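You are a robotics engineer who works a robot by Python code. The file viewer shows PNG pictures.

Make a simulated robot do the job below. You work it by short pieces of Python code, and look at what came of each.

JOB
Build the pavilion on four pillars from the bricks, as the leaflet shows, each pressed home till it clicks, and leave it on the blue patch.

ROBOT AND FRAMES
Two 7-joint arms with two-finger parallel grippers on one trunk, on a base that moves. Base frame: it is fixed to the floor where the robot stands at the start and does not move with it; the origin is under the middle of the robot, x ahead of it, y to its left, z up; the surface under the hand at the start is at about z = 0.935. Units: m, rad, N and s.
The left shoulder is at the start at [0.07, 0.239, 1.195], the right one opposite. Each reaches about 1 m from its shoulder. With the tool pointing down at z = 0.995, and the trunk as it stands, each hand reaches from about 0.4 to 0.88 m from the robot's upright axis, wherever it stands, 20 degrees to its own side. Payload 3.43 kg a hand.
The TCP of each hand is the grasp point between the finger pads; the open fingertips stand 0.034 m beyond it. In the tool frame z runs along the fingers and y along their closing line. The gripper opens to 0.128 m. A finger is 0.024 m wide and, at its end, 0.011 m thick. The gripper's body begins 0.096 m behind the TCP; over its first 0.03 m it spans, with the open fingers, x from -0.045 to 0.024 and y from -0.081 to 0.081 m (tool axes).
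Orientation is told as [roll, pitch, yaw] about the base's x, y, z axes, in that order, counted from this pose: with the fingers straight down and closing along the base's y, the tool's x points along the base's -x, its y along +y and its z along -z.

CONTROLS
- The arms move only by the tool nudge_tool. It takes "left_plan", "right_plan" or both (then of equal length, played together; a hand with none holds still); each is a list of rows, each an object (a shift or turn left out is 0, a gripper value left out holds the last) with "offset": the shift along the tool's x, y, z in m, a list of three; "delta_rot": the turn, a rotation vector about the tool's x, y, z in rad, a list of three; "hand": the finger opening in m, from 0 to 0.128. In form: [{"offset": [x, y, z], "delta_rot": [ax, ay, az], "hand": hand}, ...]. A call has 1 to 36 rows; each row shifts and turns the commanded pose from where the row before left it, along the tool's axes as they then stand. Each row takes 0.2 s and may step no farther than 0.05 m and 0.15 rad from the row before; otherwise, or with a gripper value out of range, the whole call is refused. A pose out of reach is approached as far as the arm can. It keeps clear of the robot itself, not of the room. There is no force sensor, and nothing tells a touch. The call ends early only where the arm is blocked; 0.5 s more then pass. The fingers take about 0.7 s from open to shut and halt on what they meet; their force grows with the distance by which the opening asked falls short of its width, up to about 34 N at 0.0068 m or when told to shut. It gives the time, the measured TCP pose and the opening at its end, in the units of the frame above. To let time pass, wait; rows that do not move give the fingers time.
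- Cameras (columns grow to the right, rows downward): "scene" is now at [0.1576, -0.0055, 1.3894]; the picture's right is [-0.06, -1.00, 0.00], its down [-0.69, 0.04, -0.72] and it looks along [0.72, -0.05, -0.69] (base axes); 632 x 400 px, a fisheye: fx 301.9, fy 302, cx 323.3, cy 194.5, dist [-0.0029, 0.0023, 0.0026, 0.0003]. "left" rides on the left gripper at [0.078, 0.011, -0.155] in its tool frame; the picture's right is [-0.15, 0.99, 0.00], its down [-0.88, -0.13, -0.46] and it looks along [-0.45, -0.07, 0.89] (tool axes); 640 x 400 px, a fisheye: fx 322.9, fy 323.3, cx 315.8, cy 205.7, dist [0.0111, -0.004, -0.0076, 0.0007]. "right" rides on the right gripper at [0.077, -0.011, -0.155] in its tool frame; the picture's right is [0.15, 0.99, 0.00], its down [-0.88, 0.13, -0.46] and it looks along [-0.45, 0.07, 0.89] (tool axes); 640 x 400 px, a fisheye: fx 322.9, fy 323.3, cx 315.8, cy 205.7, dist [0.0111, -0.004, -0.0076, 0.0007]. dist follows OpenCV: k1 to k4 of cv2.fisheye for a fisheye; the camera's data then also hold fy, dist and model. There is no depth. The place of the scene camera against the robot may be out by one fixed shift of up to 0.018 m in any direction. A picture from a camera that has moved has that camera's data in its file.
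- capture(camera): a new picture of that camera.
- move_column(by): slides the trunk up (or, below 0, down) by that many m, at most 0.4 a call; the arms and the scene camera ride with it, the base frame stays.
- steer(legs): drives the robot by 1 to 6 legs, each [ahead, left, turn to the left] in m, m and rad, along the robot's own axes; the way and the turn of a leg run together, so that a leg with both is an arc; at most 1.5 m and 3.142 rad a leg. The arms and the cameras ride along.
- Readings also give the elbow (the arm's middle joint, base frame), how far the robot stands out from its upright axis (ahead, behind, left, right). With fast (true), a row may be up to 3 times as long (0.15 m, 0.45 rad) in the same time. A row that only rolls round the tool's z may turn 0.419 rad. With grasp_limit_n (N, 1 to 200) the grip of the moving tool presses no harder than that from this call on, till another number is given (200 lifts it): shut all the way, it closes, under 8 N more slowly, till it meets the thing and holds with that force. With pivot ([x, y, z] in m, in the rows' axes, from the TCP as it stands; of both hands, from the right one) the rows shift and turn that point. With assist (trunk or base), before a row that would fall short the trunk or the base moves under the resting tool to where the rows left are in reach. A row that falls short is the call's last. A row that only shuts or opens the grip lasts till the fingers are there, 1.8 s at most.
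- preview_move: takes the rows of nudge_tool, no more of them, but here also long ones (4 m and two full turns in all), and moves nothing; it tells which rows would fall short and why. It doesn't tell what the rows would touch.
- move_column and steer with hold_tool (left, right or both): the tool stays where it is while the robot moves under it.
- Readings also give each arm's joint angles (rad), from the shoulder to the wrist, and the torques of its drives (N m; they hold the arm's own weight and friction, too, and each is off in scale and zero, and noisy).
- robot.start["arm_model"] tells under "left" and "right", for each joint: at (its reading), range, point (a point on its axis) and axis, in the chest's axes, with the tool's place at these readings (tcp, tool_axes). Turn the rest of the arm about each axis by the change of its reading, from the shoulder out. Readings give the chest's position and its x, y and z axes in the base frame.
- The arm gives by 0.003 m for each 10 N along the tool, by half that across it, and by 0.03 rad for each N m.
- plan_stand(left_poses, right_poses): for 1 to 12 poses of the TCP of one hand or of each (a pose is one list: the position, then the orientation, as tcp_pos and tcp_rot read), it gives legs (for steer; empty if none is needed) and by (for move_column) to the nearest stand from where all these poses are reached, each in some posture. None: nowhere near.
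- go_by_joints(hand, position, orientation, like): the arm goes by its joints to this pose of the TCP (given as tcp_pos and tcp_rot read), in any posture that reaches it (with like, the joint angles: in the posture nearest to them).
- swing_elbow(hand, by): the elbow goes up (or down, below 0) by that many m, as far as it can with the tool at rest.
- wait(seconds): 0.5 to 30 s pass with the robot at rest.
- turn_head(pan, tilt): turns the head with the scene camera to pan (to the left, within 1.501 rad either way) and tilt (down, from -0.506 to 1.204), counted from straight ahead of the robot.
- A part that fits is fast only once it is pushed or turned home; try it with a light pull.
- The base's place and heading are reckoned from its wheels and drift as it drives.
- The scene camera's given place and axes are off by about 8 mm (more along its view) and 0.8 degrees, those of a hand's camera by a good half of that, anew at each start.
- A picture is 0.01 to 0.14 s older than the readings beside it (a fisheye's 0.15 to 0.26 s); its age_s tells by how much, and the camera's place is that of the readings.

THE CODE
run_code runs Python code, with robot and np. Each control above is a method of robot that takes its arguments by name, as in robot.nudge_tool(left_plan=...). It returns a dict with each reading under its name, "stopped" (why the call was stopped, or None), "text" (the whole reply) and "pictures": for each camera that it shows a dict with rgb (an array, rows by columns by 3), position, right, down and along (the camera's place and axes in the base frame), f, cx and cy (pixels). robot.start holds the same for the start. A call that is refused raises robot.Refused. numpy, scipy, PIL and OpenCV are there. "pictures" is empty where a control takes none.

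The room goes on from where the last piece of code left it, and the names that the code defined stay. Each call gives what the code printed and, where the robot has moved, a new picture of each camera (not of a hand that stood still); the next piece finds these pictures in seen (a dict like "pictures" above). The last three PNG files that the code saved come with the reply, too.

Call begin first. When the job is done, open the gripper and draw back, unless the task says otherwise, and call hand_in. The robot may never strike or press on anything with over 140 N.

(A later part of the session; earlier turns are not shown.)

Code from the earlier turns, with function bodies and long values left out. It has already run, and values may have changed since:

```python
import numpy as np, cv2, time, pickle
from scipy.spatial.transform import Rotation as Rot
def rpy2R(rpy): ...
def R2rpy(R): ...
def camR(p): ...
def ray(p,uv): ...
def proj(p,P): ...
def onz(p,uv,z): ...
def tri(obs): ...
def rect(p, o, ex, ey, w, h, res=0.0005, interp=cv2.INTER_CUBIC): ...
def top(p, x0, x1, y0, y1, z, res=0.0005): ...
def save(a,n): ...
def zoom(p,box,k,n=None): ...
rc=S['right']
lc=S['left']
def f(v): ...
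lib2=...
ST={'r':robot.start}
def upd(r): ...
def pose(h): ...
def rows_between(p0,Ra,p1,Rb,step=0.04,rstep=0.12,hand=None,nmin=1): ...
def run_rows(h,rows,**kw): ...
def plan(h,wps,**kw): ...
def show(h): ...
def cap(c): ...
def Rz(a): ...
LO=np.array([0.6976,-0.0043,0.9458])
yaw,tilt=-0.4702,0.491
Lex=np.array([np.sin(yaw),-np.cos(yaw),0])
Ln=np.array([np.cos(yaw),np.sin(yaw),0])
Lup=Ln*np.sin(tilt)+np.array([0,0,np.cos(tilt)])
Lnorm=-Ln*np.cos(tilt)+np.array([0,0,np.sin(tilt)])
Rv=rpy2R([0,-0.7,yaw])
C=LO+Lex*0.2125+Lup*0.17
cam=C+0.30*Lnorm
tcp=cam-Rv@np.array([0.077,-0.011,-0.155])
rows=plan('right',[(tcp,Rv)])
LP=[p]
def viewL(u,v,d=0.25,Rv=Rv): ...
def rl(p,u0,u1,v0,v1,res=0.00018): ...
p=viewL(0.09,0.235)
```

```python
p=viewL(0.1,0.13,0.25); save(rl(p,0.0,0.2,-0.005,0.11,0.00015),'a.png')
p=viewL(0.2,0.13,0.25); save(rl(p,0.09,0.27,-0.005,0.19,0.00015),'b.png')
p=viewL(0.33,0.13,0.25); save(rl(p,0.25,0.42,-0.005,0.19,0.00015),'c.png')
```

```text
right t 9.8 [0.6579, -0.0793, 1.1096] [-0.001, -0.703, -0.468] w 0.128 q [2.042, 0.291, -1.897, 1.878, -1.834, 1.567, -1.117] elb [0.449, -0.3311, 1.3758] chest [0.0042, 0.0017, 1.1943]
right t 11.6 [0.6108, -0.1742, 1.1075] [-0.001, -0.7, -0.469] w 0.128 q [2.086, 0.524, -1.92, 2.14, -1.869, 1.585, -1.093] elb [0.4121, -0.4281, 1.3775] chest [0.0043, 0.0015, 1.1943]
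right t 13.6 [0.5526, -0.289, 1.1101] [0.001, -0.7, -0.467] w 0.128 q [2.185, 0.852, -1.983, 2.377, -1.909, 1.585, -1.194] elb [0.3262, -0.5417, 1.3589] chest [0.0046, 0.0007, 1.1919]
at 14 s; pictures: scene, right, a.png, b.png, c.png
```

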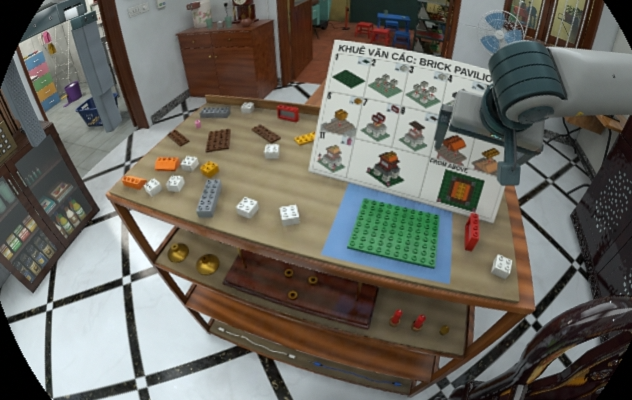

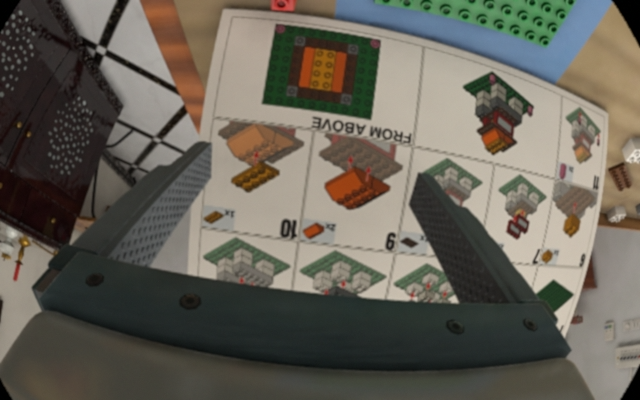

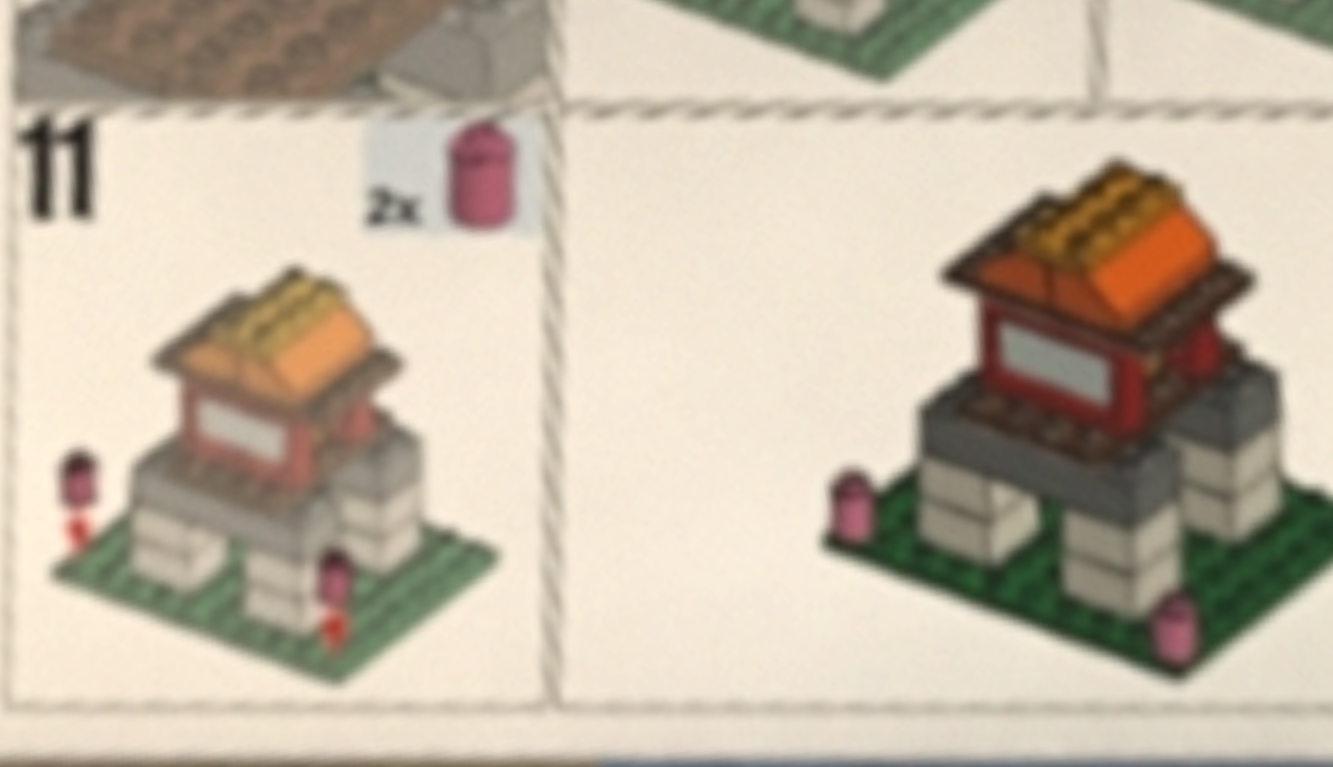

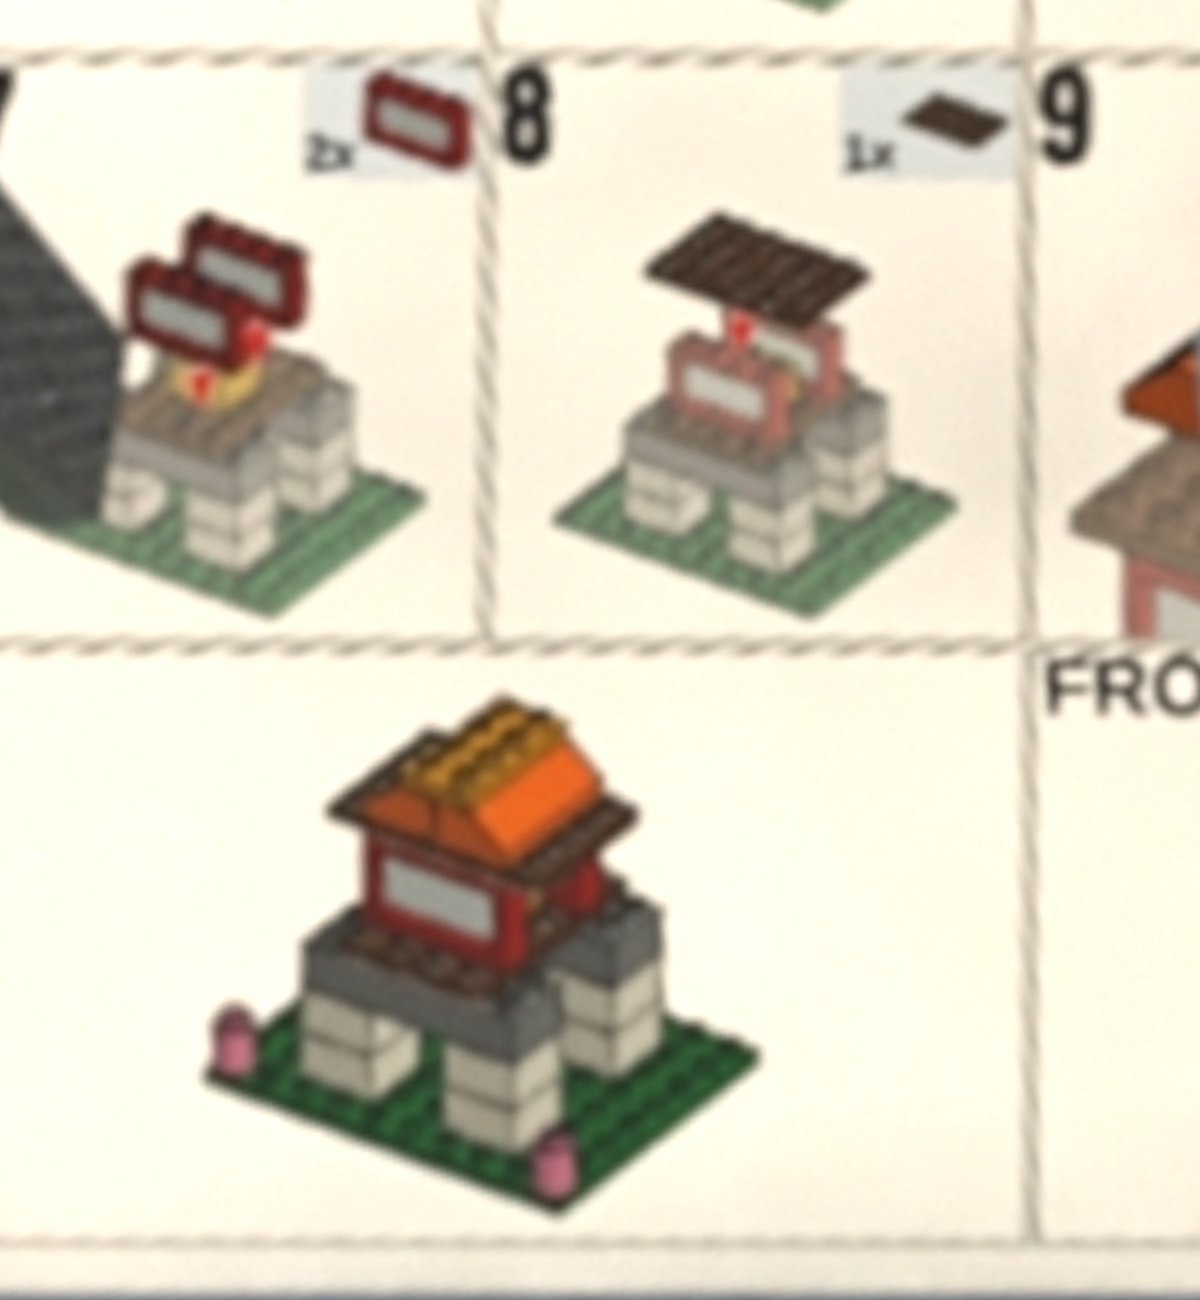

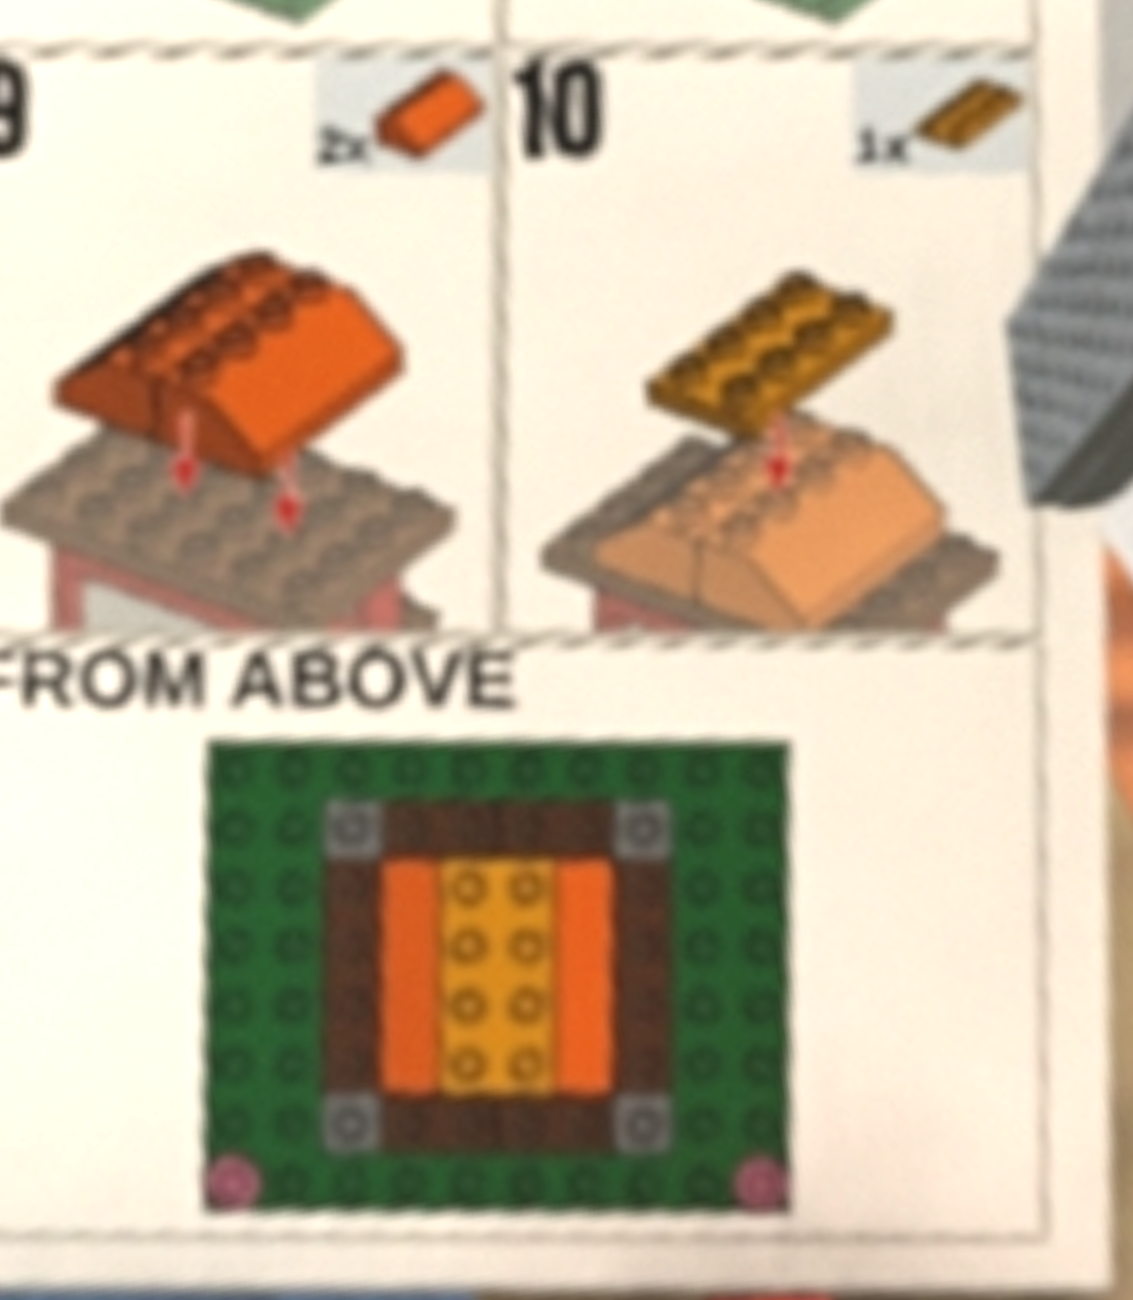

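```python
def go(h,wps,check=True,**kw):
    rows=plan(h,wps,**kw)
    if check:
        t=robot.preview_move(**{h+'_plan':rows[:36]})['text']
        if 'every row' not in t: print('PREVIEW:',t); return None
    r=run_rows(h,rows); return r
def down(yaw): return rpy2R([0,0,yaw])
TY=-0.38
go('right',[((0.50,-0.2,1.13),rpy2R([0,-0.3,-0.42])),((0.50,-0.17,1.05),down(TY))]); show('right')
robot.wait(seconds=0.5); pr1=cap('right')
go('left',[((0.78,0.27,1.17),down(TY))]); show('left')
robot.wait(seconds=0.5); pl1=cap('left')
save(top(pl1,0.5,1.15,-0.15,0.65,0.945,0.0006),'a.png')
save(top(pr1,0.3,0.7,-0.45,0.1,0.945,0.0004),'b.png')
```

```text
right t 16.1 [0.5009, -0.1691, 1.0509] [0.005, 0.001, -0.383] w 0.128 q [1.995, 0.696, -1.836, 2.108, -1.286, 1.415, -1.41] elb [0.3914, -0.4888, 1.3291] chest [0.0048, 0.001, 1.1938]
left t 19.9 [0.7803, 0.2689, 1.1716] [0.002, -0.004, -0.379] w 0.1281 q [1.932, 0.363, -1.763, 0.747, 1.841, -1.768, 0.0] elb [0.4561, 0.3633, 1.3343] chest [0.0065, -0.0001, 1.1939]
at 20 s; pictures: scene, right, left, a.png, b.png
```

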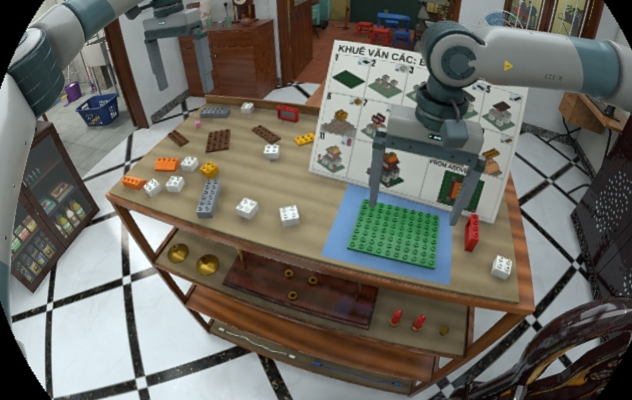

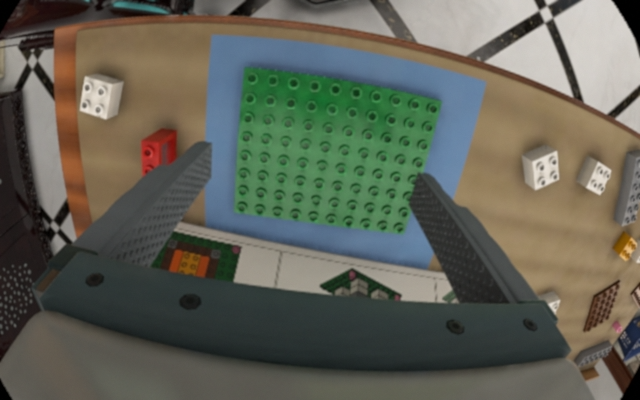

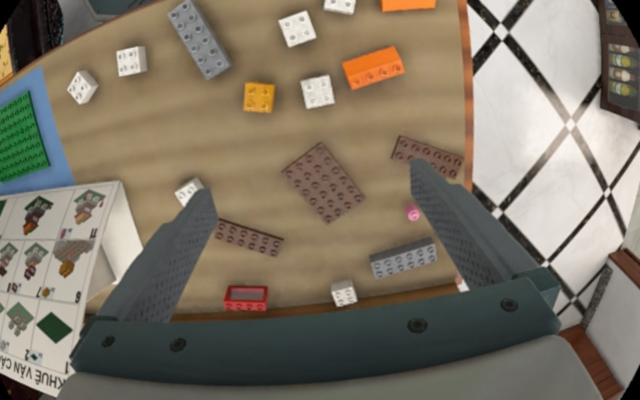

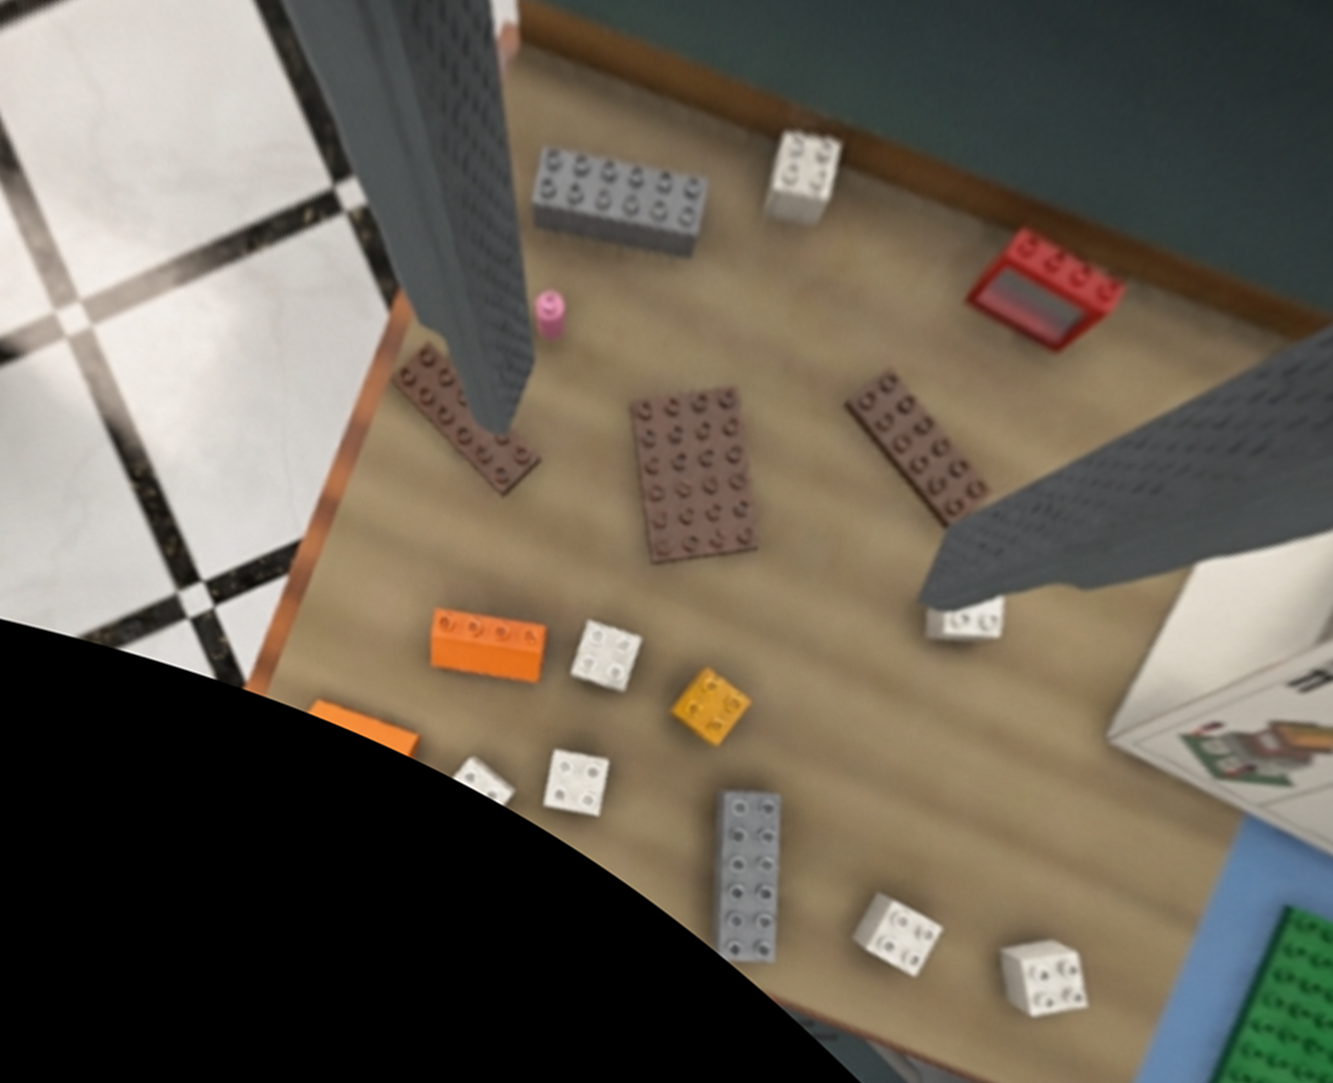

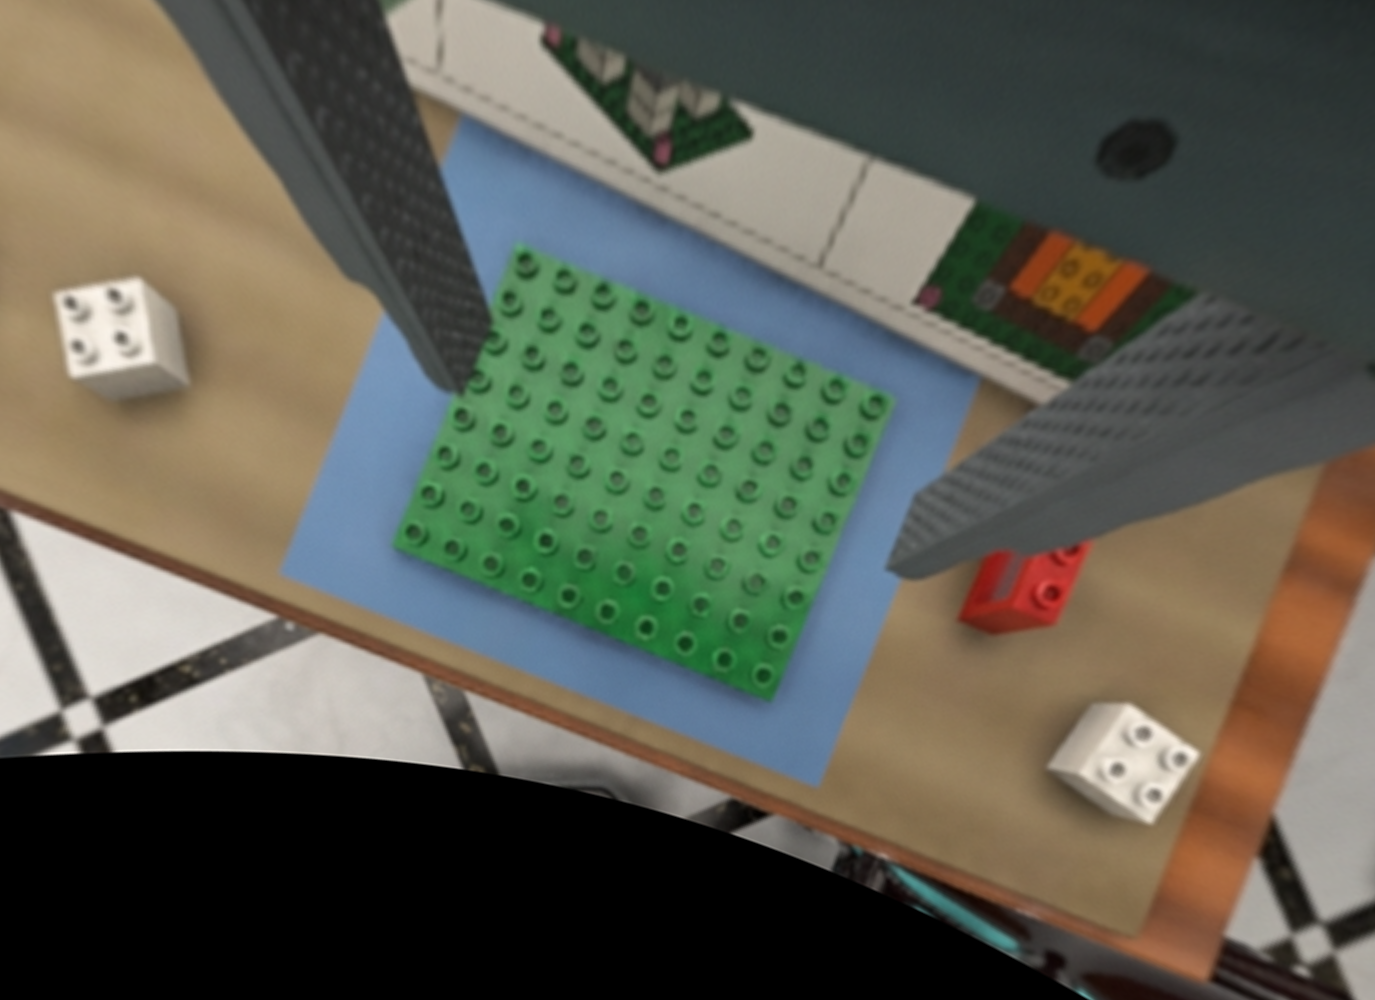

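```python
Rq=rpy2R([0,-0.55,-1.2])
go('left',[((0.88,0.17,1.12),Rq)]); show('left')
robot.wait(seconds=0.5); pl2=cap('left')
save(zoom(pl2,(0,0,640,400),2)[::-1,::-1],'a.png')
```

```text
PREVIEW: left hand would fall short: row 9 (row 9: the arm is stretched; short by 0.01 m and 0.07 rad; the last pose is in reach with the trunk moved by 0.05 m; with assist the robot looks for a place from which the rows are in reach)
left t 19.9 [0.7803, 0.2689, 1.1716] [0.002, -0.004, -0.379] w 0.1281 q [1.932, 0.363, -1.763, 0.747, 1.841, -1.768, 0.0] elb [0.4561, 0.3633, 1.3343] chest [0.0065, -0.0001, 1.1939]
at 21 s; pictures: scene, a.png
```

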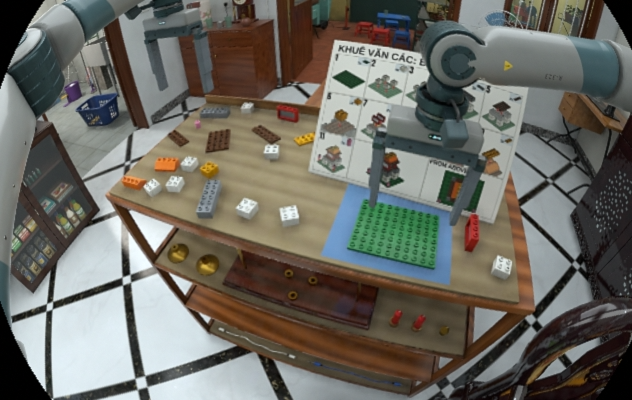

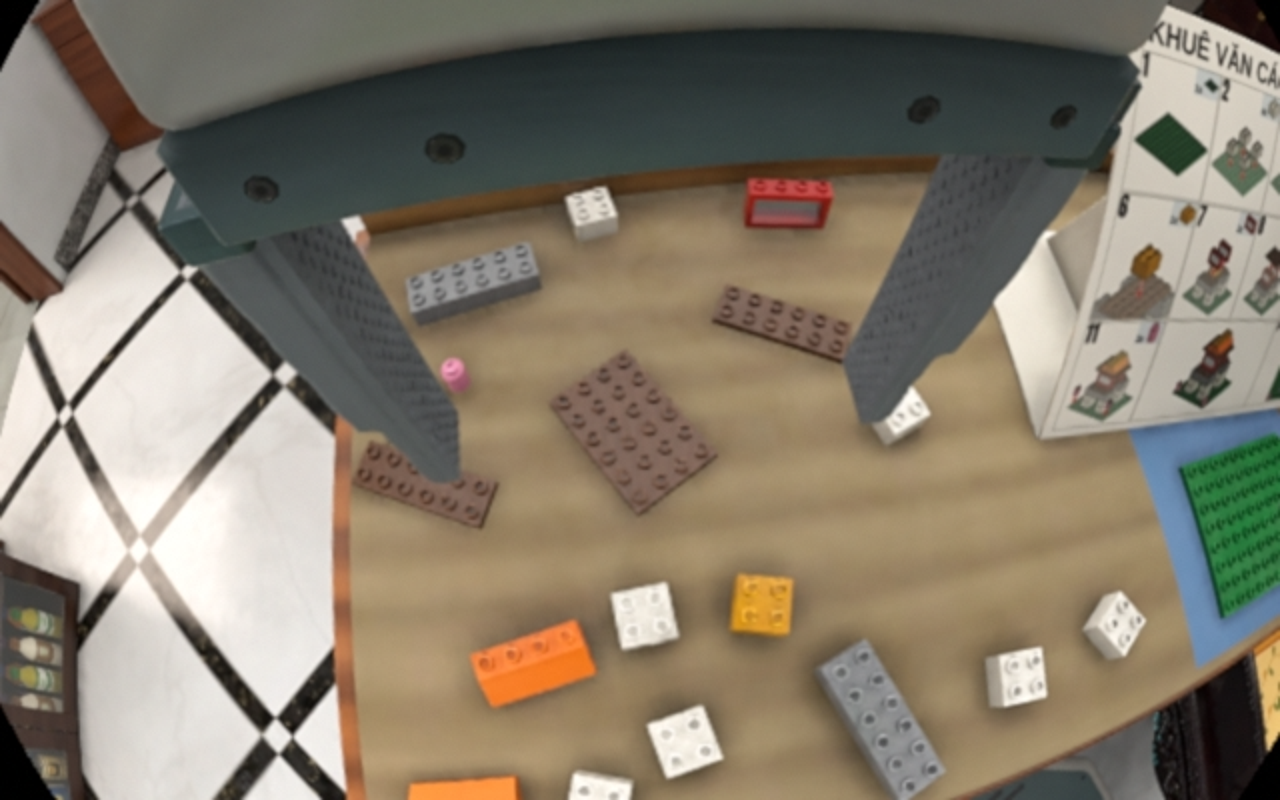

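```python
Rq=rpy2R([0,-0.6,-1.1])
go('left',[((0.86,0.14,1.10),Rq)]); show('left')
robot.wait(seconds=0.5); pl2=cap('left')
save(zoom(pl2,(0,0,640,400),2)[::-1,::-1],'a.png')
```

```text
left t 23.1 [0.8595, 0.1403, 1.1002] [-0.005, -0.6, -1.101] w 0.1281 q [1.672, 0.374, -1.454, 0.794, 1.911, -1.278, -0.705] elb [0.4776, 0.3675, 1.243] chest [0.0065, -0.0003, 1.1963]
at 24 s; pictures: scene, left, a.png
```

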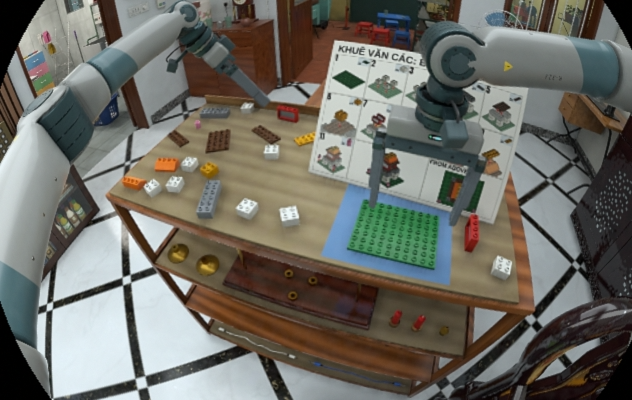

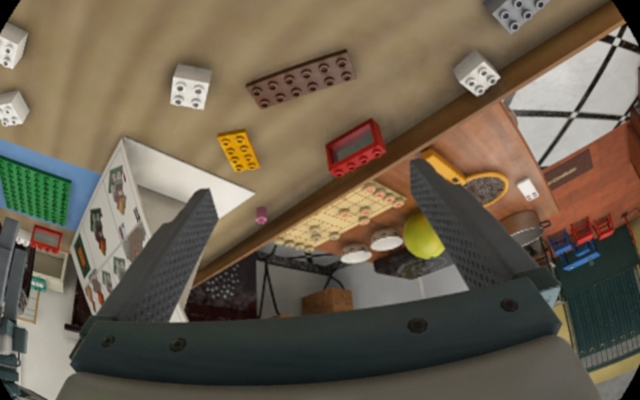

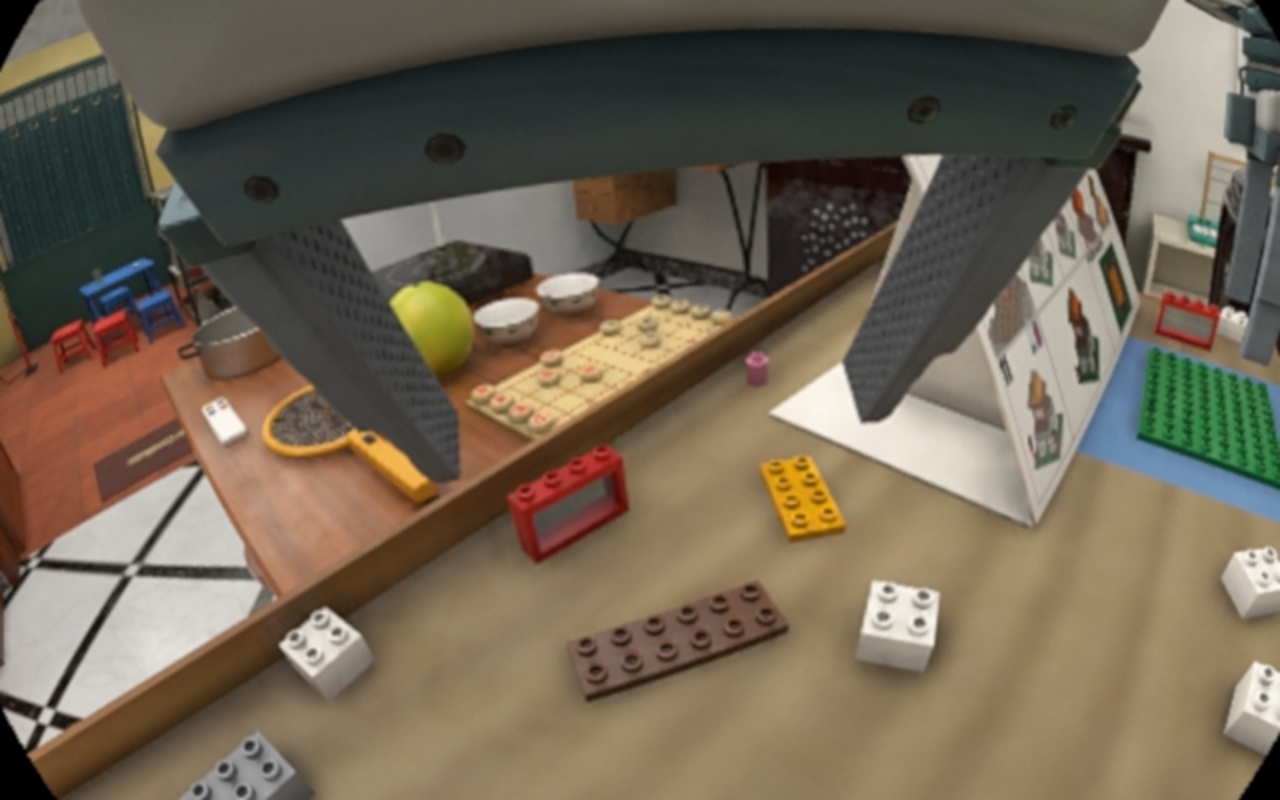

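```python
ZT=0.937
ev=np.array([np.cos(TY),np.sin(TY),0]); eu=np.array([-np.sin(TY),np.cos(TY),0])
def vu(P): return np.array([P@ev,P@eu])
def A2(px,py): # pixel in previous top view of pl1 -> world
    return np.array([1.15-py*0.0006,0.65-px*0.0006,0.945])
def fromtop(px,py,z,p=pl1):
    return onz(p,proj(p,A2(px,py)),z)[0]
rough={'w_far':fromtop(808,162,ZT+.019),'g_far':fromtop(622,187,ZT+.019),'win_far':fromtop(1070,265,ZT+.036),'pink1':fromtop(551,303,ZT+.02),
'b26a':fromtop(465,418,ZT+.006),'b46':fromtop(694,474,ZT+.006),'b26b':fromtop(922,452,ZT+.006),'or1':fromtop(488,640,ZT+.015),
'w_a':fromtop(607,654,ZT+.019),'y22':fromtop(711,706,ZT+.019),'w_b':fromtop(577,782,ZT+.019),'g_near':fromtop(750,875,ZT+.019),'w_c':fromtop(903,938,ZT+.019),'w_d':fromtop(1056,985,ZT+.019),
'pink2':onz(pl2,(261,218),ZT+0.015)[0],'y24':onz(pl2,(239,151),ZT+0.006)[0],'w_mid':onz(pl2,(189,93),ZT+0.019)[0],
'w_e':onz(lc,(380,238),ZT+.019)[0],'or2':onz(lc,(418,243),ZT+.015)[0],'w_r':onz(pr1,(97,95),ZT+.019)[0],'win_r':onz(rc,(173,77),ZT+.036)[0],'plate':onz(pr1,(333,153),ZT+.006)[0]}
for k,P in rough.items(): print(k,P,vu(P))
for n,uv in dict(baseBack=(254,193),baseFront=(123,137),rail1=(300,222),rail2=(500,98)).items():
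    P=onz(pl2,uv,ZT)[0]; print(n,P,vu(P))
print('leaf TL',vu(LO+Lup*0.3056),'TR',vu(LO+Lup*.3056+Lex*.425))
r=upd(robot.turn_head(pan=-0.3,tilt=1.2))
```

```text
w_far [1.043  0.1693 0.956 ] [0.9058 0.5441]
g_far [1.0285 0.2777 0.956 ] [0.8521 0.6394]
win_far [0.9707 0.03   0.973 ] [0.8903 0.3879]
pink1 [0.9602 0.319  0.957 ] [0.7734 0.6524]
b26a [0.9002 0.3713 0.943 ] [0.6982 0.6787]
b46 [0.8664 0.2332 0.943 ] [0.7181 0.5379]
b26b [0.8797 0.0957 0.943 ] [0.7814 0.4152]
or1 [0.765  0.3563 0.952 ] [0.5783 0.6147]
w_a [0.7563 0.2864 0.956 ] [0.5961 0.5465]
y22 [0.726  0.2258 0.956 ] [0.5905 0.479 ]
w_b [0.6817 0.3039 0.956 ] [0.5204 0.5351]
g_near [0.6276 0.2031 0.956 ] [0.5074 0.4214]
w_c [0.5908 0.114  0.956 ] [0.5064 0.325 ]
w_d [0.5635 0.0248 0.956 ] [0.5141 0.232 ]
pink2 [ 0.8908 -0.1649  0.952 ] [0.8884 0.1772]
y24 [ 0.8343 -0.0183  0.943 ] [0.7816 0.2925]
w_mid [0.7731 0.0734 0.956 ] [0.6908 0.3549]
w_e [0.6819 0.3659 0.956 ] [0.4976 0.5927]
or2 [0.7077 0.4376 0.952 ] [0.4949 0.6689]
w_r [ 0.3952 -0.3419  0.956 ] [ 0.4938 -0.171 ]
win_r [ 0.4777 -0.2969  0.973 ] [ 0.5538 -0.0986]
plate [ 0.5085 -0.1551  0.943 ] [0.5297 0.0445]
baseBack [ 0.8708 -0.1174  0.937 ] [0.8523 0.2139]
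baseFront [ 0.6918 -0.0241  0.937 ] [0.6514 0.2342]
rail1 [ 0.9657 -0.1958  0.937 ] [0.9694 0.1763]
rail2 [1.0972 0.1523 0.937 ] [0.9624 0.5485]
leaf TL [0.7929 0.2418] TR [ 0.7547 -0.1815]
at 25 s; pictures: scene
```

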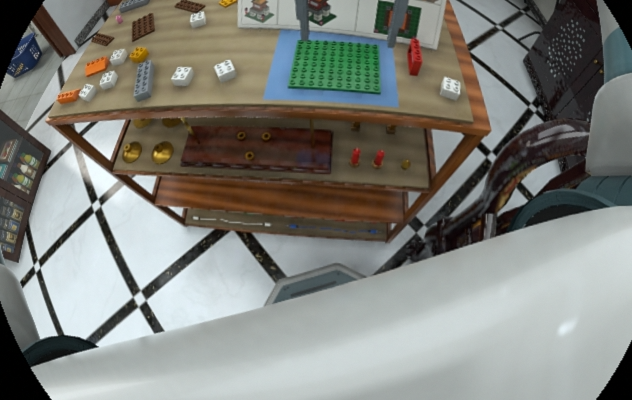

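```python
go('left',[((0.75,0.25,1.18),down(-0.5)),((0.47,0.33,1.22),down(0))]); show('left')
go('right',[((0.45,-0.2,1.15),down(-0.3)),((0.40,-0.27,1.22),down(0))]); show('right')
upd(robot.turn_head(pan=1.1,tilt=1.0)); a=cap('scene')
upd(robot.turn_head(pan=-1.1,tilt=1.0)); b=cap('scene')
save(np.hstack([a['rgb'],b['rgb']]),'a.png')
upd(robot.turn_head(pan=0,tilt=0.9))
print(ST['r']['text'])
```

```text
left t 29.1 [0.4662, 0.3314, 1.2181] [0.007, 0.002, 0.001] w 0.1281 q [2.29, 1.011, -1.747, 1.981, 2.091, -1.824, 1.002] elb [0.2658, 0.5843, 1.3593] chest [0.0028, 0.0003, 1.1938]
right t 31.1 [0.4008, -0.271, 1.2188] [0.005, -0.001, -0.002] w 0.128 q [2.283, 0.972, -1.613, 2.178, -0.923, 1.772, -1.873] elb [0.2764, -0.5745, 1.3701] chest [0.0041, 0.0003, 1.193]
t: 37.2
left_tcp_pos: [0.4672, 0.3312, 1.2204]
left_tcp_rot: [0.009, 0.002, 0.001]
left_grip_width: 0.1281
left_joint angles: [2.292, 1.007, -1.745, 1.974, 2.094, -1.827, 0.998]
left_joint torques: [18.64, -8.69, 8.72, -4.87, -0.02, -0.01, 0.23]
left_elbow: [0.2681, 0.5828, 1.3578]
right_tcp_pos: [0.4009, -0.2697, 1.2195]
right_tcp_rot: [0.005, -0.001, -0.004]
right_grip_width: 0.128
right_joint angles: [2.283, 0.97, -1.613, 2.176, -0.923, 1.773, -1.871]
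right_joint torques: [14.96, -9.57, 9.15, -3.99, 0.04, 0.0, 0.26]
right_elbow: [0.2764, -0.5745, 1.3701]
trunk travel left (down, up): [-0.675, 0.265]
robot x, y, heading: [-0.0044, 0.0019, 0.001]
stands out: [0.522, 0.299, 0.662, 0.645]
chest position: [0.0039, 0.0001, 1.193]
chest axes: [[1.0, 0.0, -0.0031], [0.0, 1.0, -0.0001], [0.0031, 0.0001, 1.0]]
head pan, tilt: [0.0, 0.901]
at 37 s; pictures: scene, right, left, a.png
```

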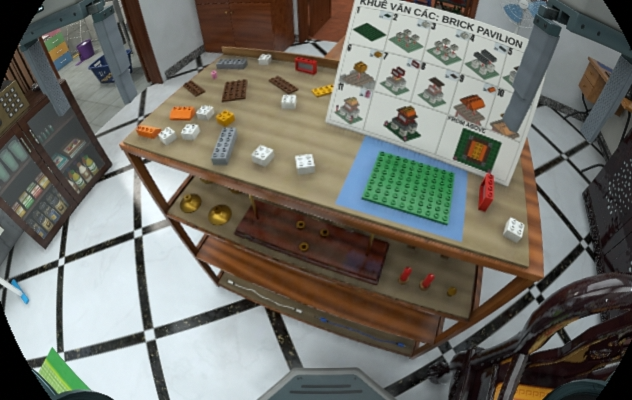

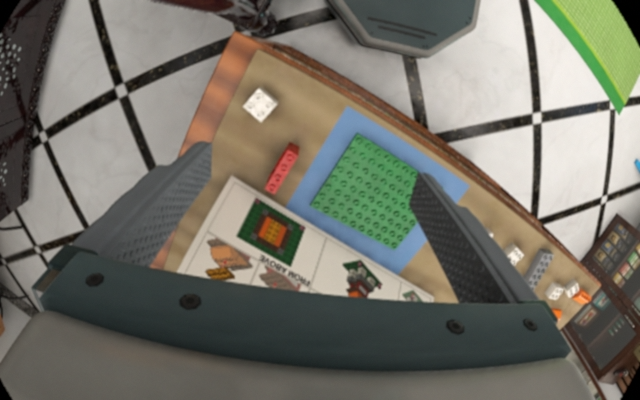

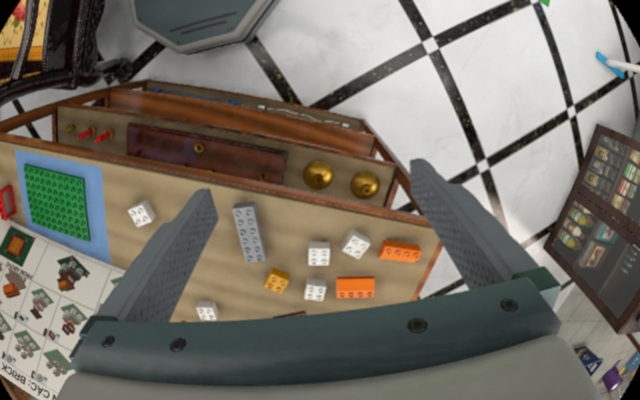

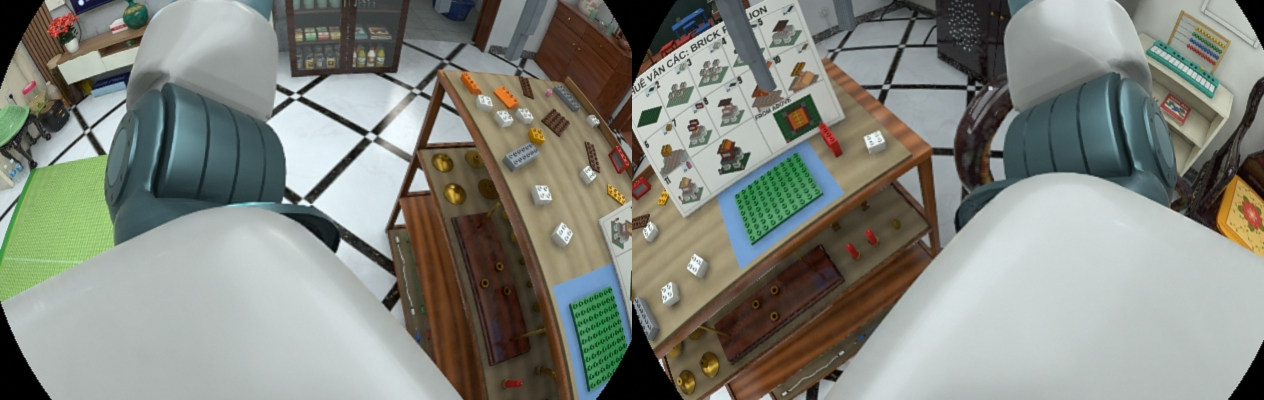

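```python
s,l,rr=seen['scene'],seen['left'],seen['right']
print(tri([(s,(350,370)),(l,(186,53)),(rr,(362,47))]))
print(tri([(s,(289,368)),(l,(245,42)),(rr,(427,56))]))
for z in (0.15,0.25):
  print(z,[ (onz(l,uv,z)[0][:2]) for uv in [(186,53),(245,42),(135,22),(281,0)]], [onz(rr,uv,z)[0][:2] for uv in [(362,47),(427,56),(477,30),(326,3)]])
print('table leg foot',vu(onz(s,(219,286),0)[0]),vu(onz(s,(413,357),0)[0]))
print('table front',vu(onz(s,(121,146),0.935)[0]),vu(onz(s,(543,279),0.935)[0]),vu(onz(rr,(237,32),0.935)[0]))
```

```text
(array([ 0.2728, -0.1141,  0.1756]), [array([ 3.3, -5.9]), array([ 2.3, -5.6]), array([ 0.3, -1.1])])
(array([0.2735, 0.1188, 0.2068]), [array([ 2.2, -5. ]), array([ 1. , -9.8]), array([-1.4,  3.6])])
0.15 [array([ 0.2892, -0.1379]), array([0.3038, 0.0978]), array([ 0.0967, -0.3318]), array([0.172 , 0.2538])] [array([ 0.2762, -0.111 ]), array([0.2557, 0.1409]), array([0.0942, 0.3277]), array([ 0.1336, -0.2657])]
0.25 [array([ 0.2976, -0.0988]), array([0.311 , 0.1176]), array([ 0.1208, -0.2768]), array([0.19  , 0.2609])] [array([ 0.28 , -0.125]), array([0.2612, 0.1064]), array([0.1129, 0.278 ]), array([ 0.1491, -0.267 ])]
table leg foot [0.4144 0.7232] [ 0.4318 -0.2606]
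table front [0.4133 0.7347] [ 0.425  -0.2656] [ 0.4285 -0.2454]
at 37 s; pictures: none, as the robot has not moved
```

```python
r=upd(robot.steer(legs=[[0.148,0.176,0],[0,0,-0.78]])); print(r['text'])
upd(robot.turn_head(pan=0.45,tilt=0.8))
```

```text
t: 41.2
left_tcp_pos: [0.7149, 0.098, 1.2194]
left_tcp_rot: [0.006, -0.001, -0.759]
left_grip_width: 0.1281
left_joint angles: [2.292, 1.011, -1.744, 1.976, 2.093, -1.826, 0.998]
left_joint torques: [18.42, -8.65, 8.83, -4.77, -0.01, 0.06, 0.19]
left_elbow: [0.7413, 0.4199, 1.3578]
right_tcp_pos: [0.2519, -0.2943, 1.2189]
right_tcp_rot: [0.001, 0.004, -0.763]
right_grip_width: 0.128
right_joint angles: [2.281, 0.969, -1.614, 2.173, -0.922, 1.777, -1.873]
right_joint torques: [14.39, -9.61, 8.81, -4.89, 0.18, 0.1, 0.27]
right_elbow: [-0.0497, -0.4308, 1.3676]
trunk travel left (down, up): [-0.674, 0.266]
robot x, y, heading: [0.1451, 0.1766, -0.759]
stands out: [0.521, 0.299, 0.663, 0.643]
chest position: [0.1509, 0.1768, 1.1931]
chest axes: [[0.7253, -0.6885, -0.003], [0.6885, 0.7253, -0.0005], [0.0025, -0.0017, 1.0]]
head pan, tilt: [0.0, 0.901]
at 42 s; pictures: scene, right, left
```

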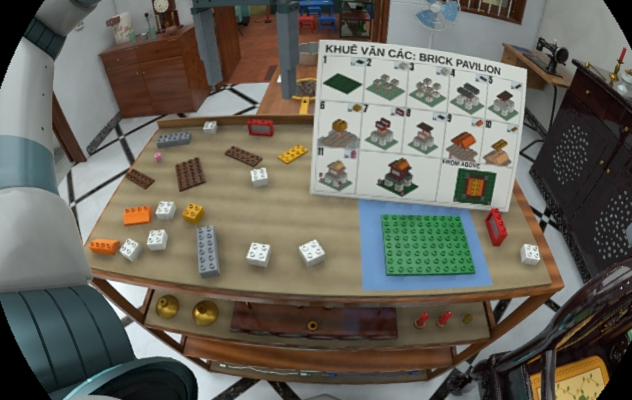

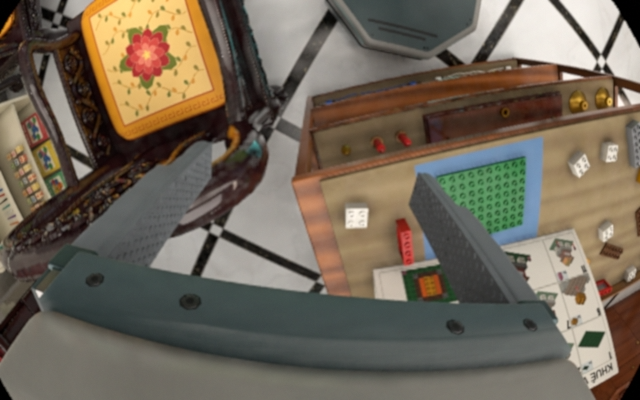

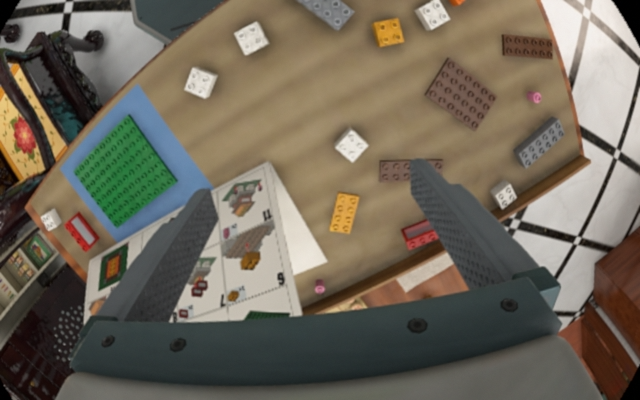

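```python
def box_pts(x,y,z): return np.array([[a,b,c] for a in x for b in y for c in z])
def tool_pts(w):
    return np.vstack([box_pts((-.012,.012),(-w/2-.012,w/2+.012),(0.034,0)),box_pts((-.014,.014),(-w/2-.025,w/2+.025),(-.05,-.096)),
      box_pts((-.045,.024),(-.081,0,.081),(-.096,-.126)),box_pts((-.05,.05),(-.085,0,.085),(-.126,-.17)),box_pts((.06,.105),(-.02,.04),(-.14,-.19)),box_pts((-.06,0,.06),(-.06,0,.06),(-.2,-.24,-.30))])
def leaf_dist(P):
    d=P-LO; a=np.clip(d@Lex,0,0.425); b=np.clip(d@Lup,0,0.3056)
    return np.linalg.norm(d-a[:,None]*Lex-b[:,None]*Lup,axis=1)
def clearance(h,wps,w=None):
    p,R=pose(h); w=ST['r'][h+'_grip_width'] if w is None else w
    T=tool_pts(w); m=9; zm=9
    for q,Q in wps:
        q=np.array(q,float); Q=R if Q is None else Q
        rv=Rot.from_matrix(R.T@Q).as_rotvec()
        for s in np.linspace(0,1,25):
            P=p+(q-p)*s+T@(R@Rot.from_rotvec(rv*s).as_matrix()).T
            m=min(m,leaf_dist(P).min()); zm=min(zm,P[:,2].min())
        p,R=q,Q
    return m,zm
def sgo(h,wps,minc=0.02,**kw):
    c=clearance(h,wps,kw.get('hand'))
    if c[0]<minc: print('TOO CLOSE to leaflet',c); return None
    return go(h,wps,**kw)
def W(v,u,z): return ev*v+eu*u+np.array([0,0,z])
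def snap(h='left',wait=0.5):
    if wait: robot.wait(seconds=wait)
    return cap(h)
CAL=[]
wps=[(W(0.52,0.2,1.15),down(TY)),(W(0.53,0.045,1.05),down(TY))]
print(clearance('left',wps))
sgo('left',wps); show('left')
p=snap(); CAL.append(p); print(p['tcp'],p['position'],p['R'].T@(p['position']-p['tcp']))
save(top(p,0.4,0.62,-0.28,-0.04,0.946,0.0002),'a.png')
```

```text
(np.float64(0.10475066820078319), np.float64(1.016))
left t 46.0 [0.5064, -0.1552, 1.0495] [-0.001, 0.003, -0.381] w 0.1281 q [2.046, 0.283, -1.874, 1.958, 1.944, -1.262, 1.927] elb [0.6975, 0.1127, 1.3799] chest [0.1494, 0.1754, 1.1924]
[ 0.5064 -0.1552  1.0495] [ 0.4388 -0.1168  1.2029] [ 0.0775  0.0104 -0.1532]
at 47 s; pictures: scene, left, a.png
```

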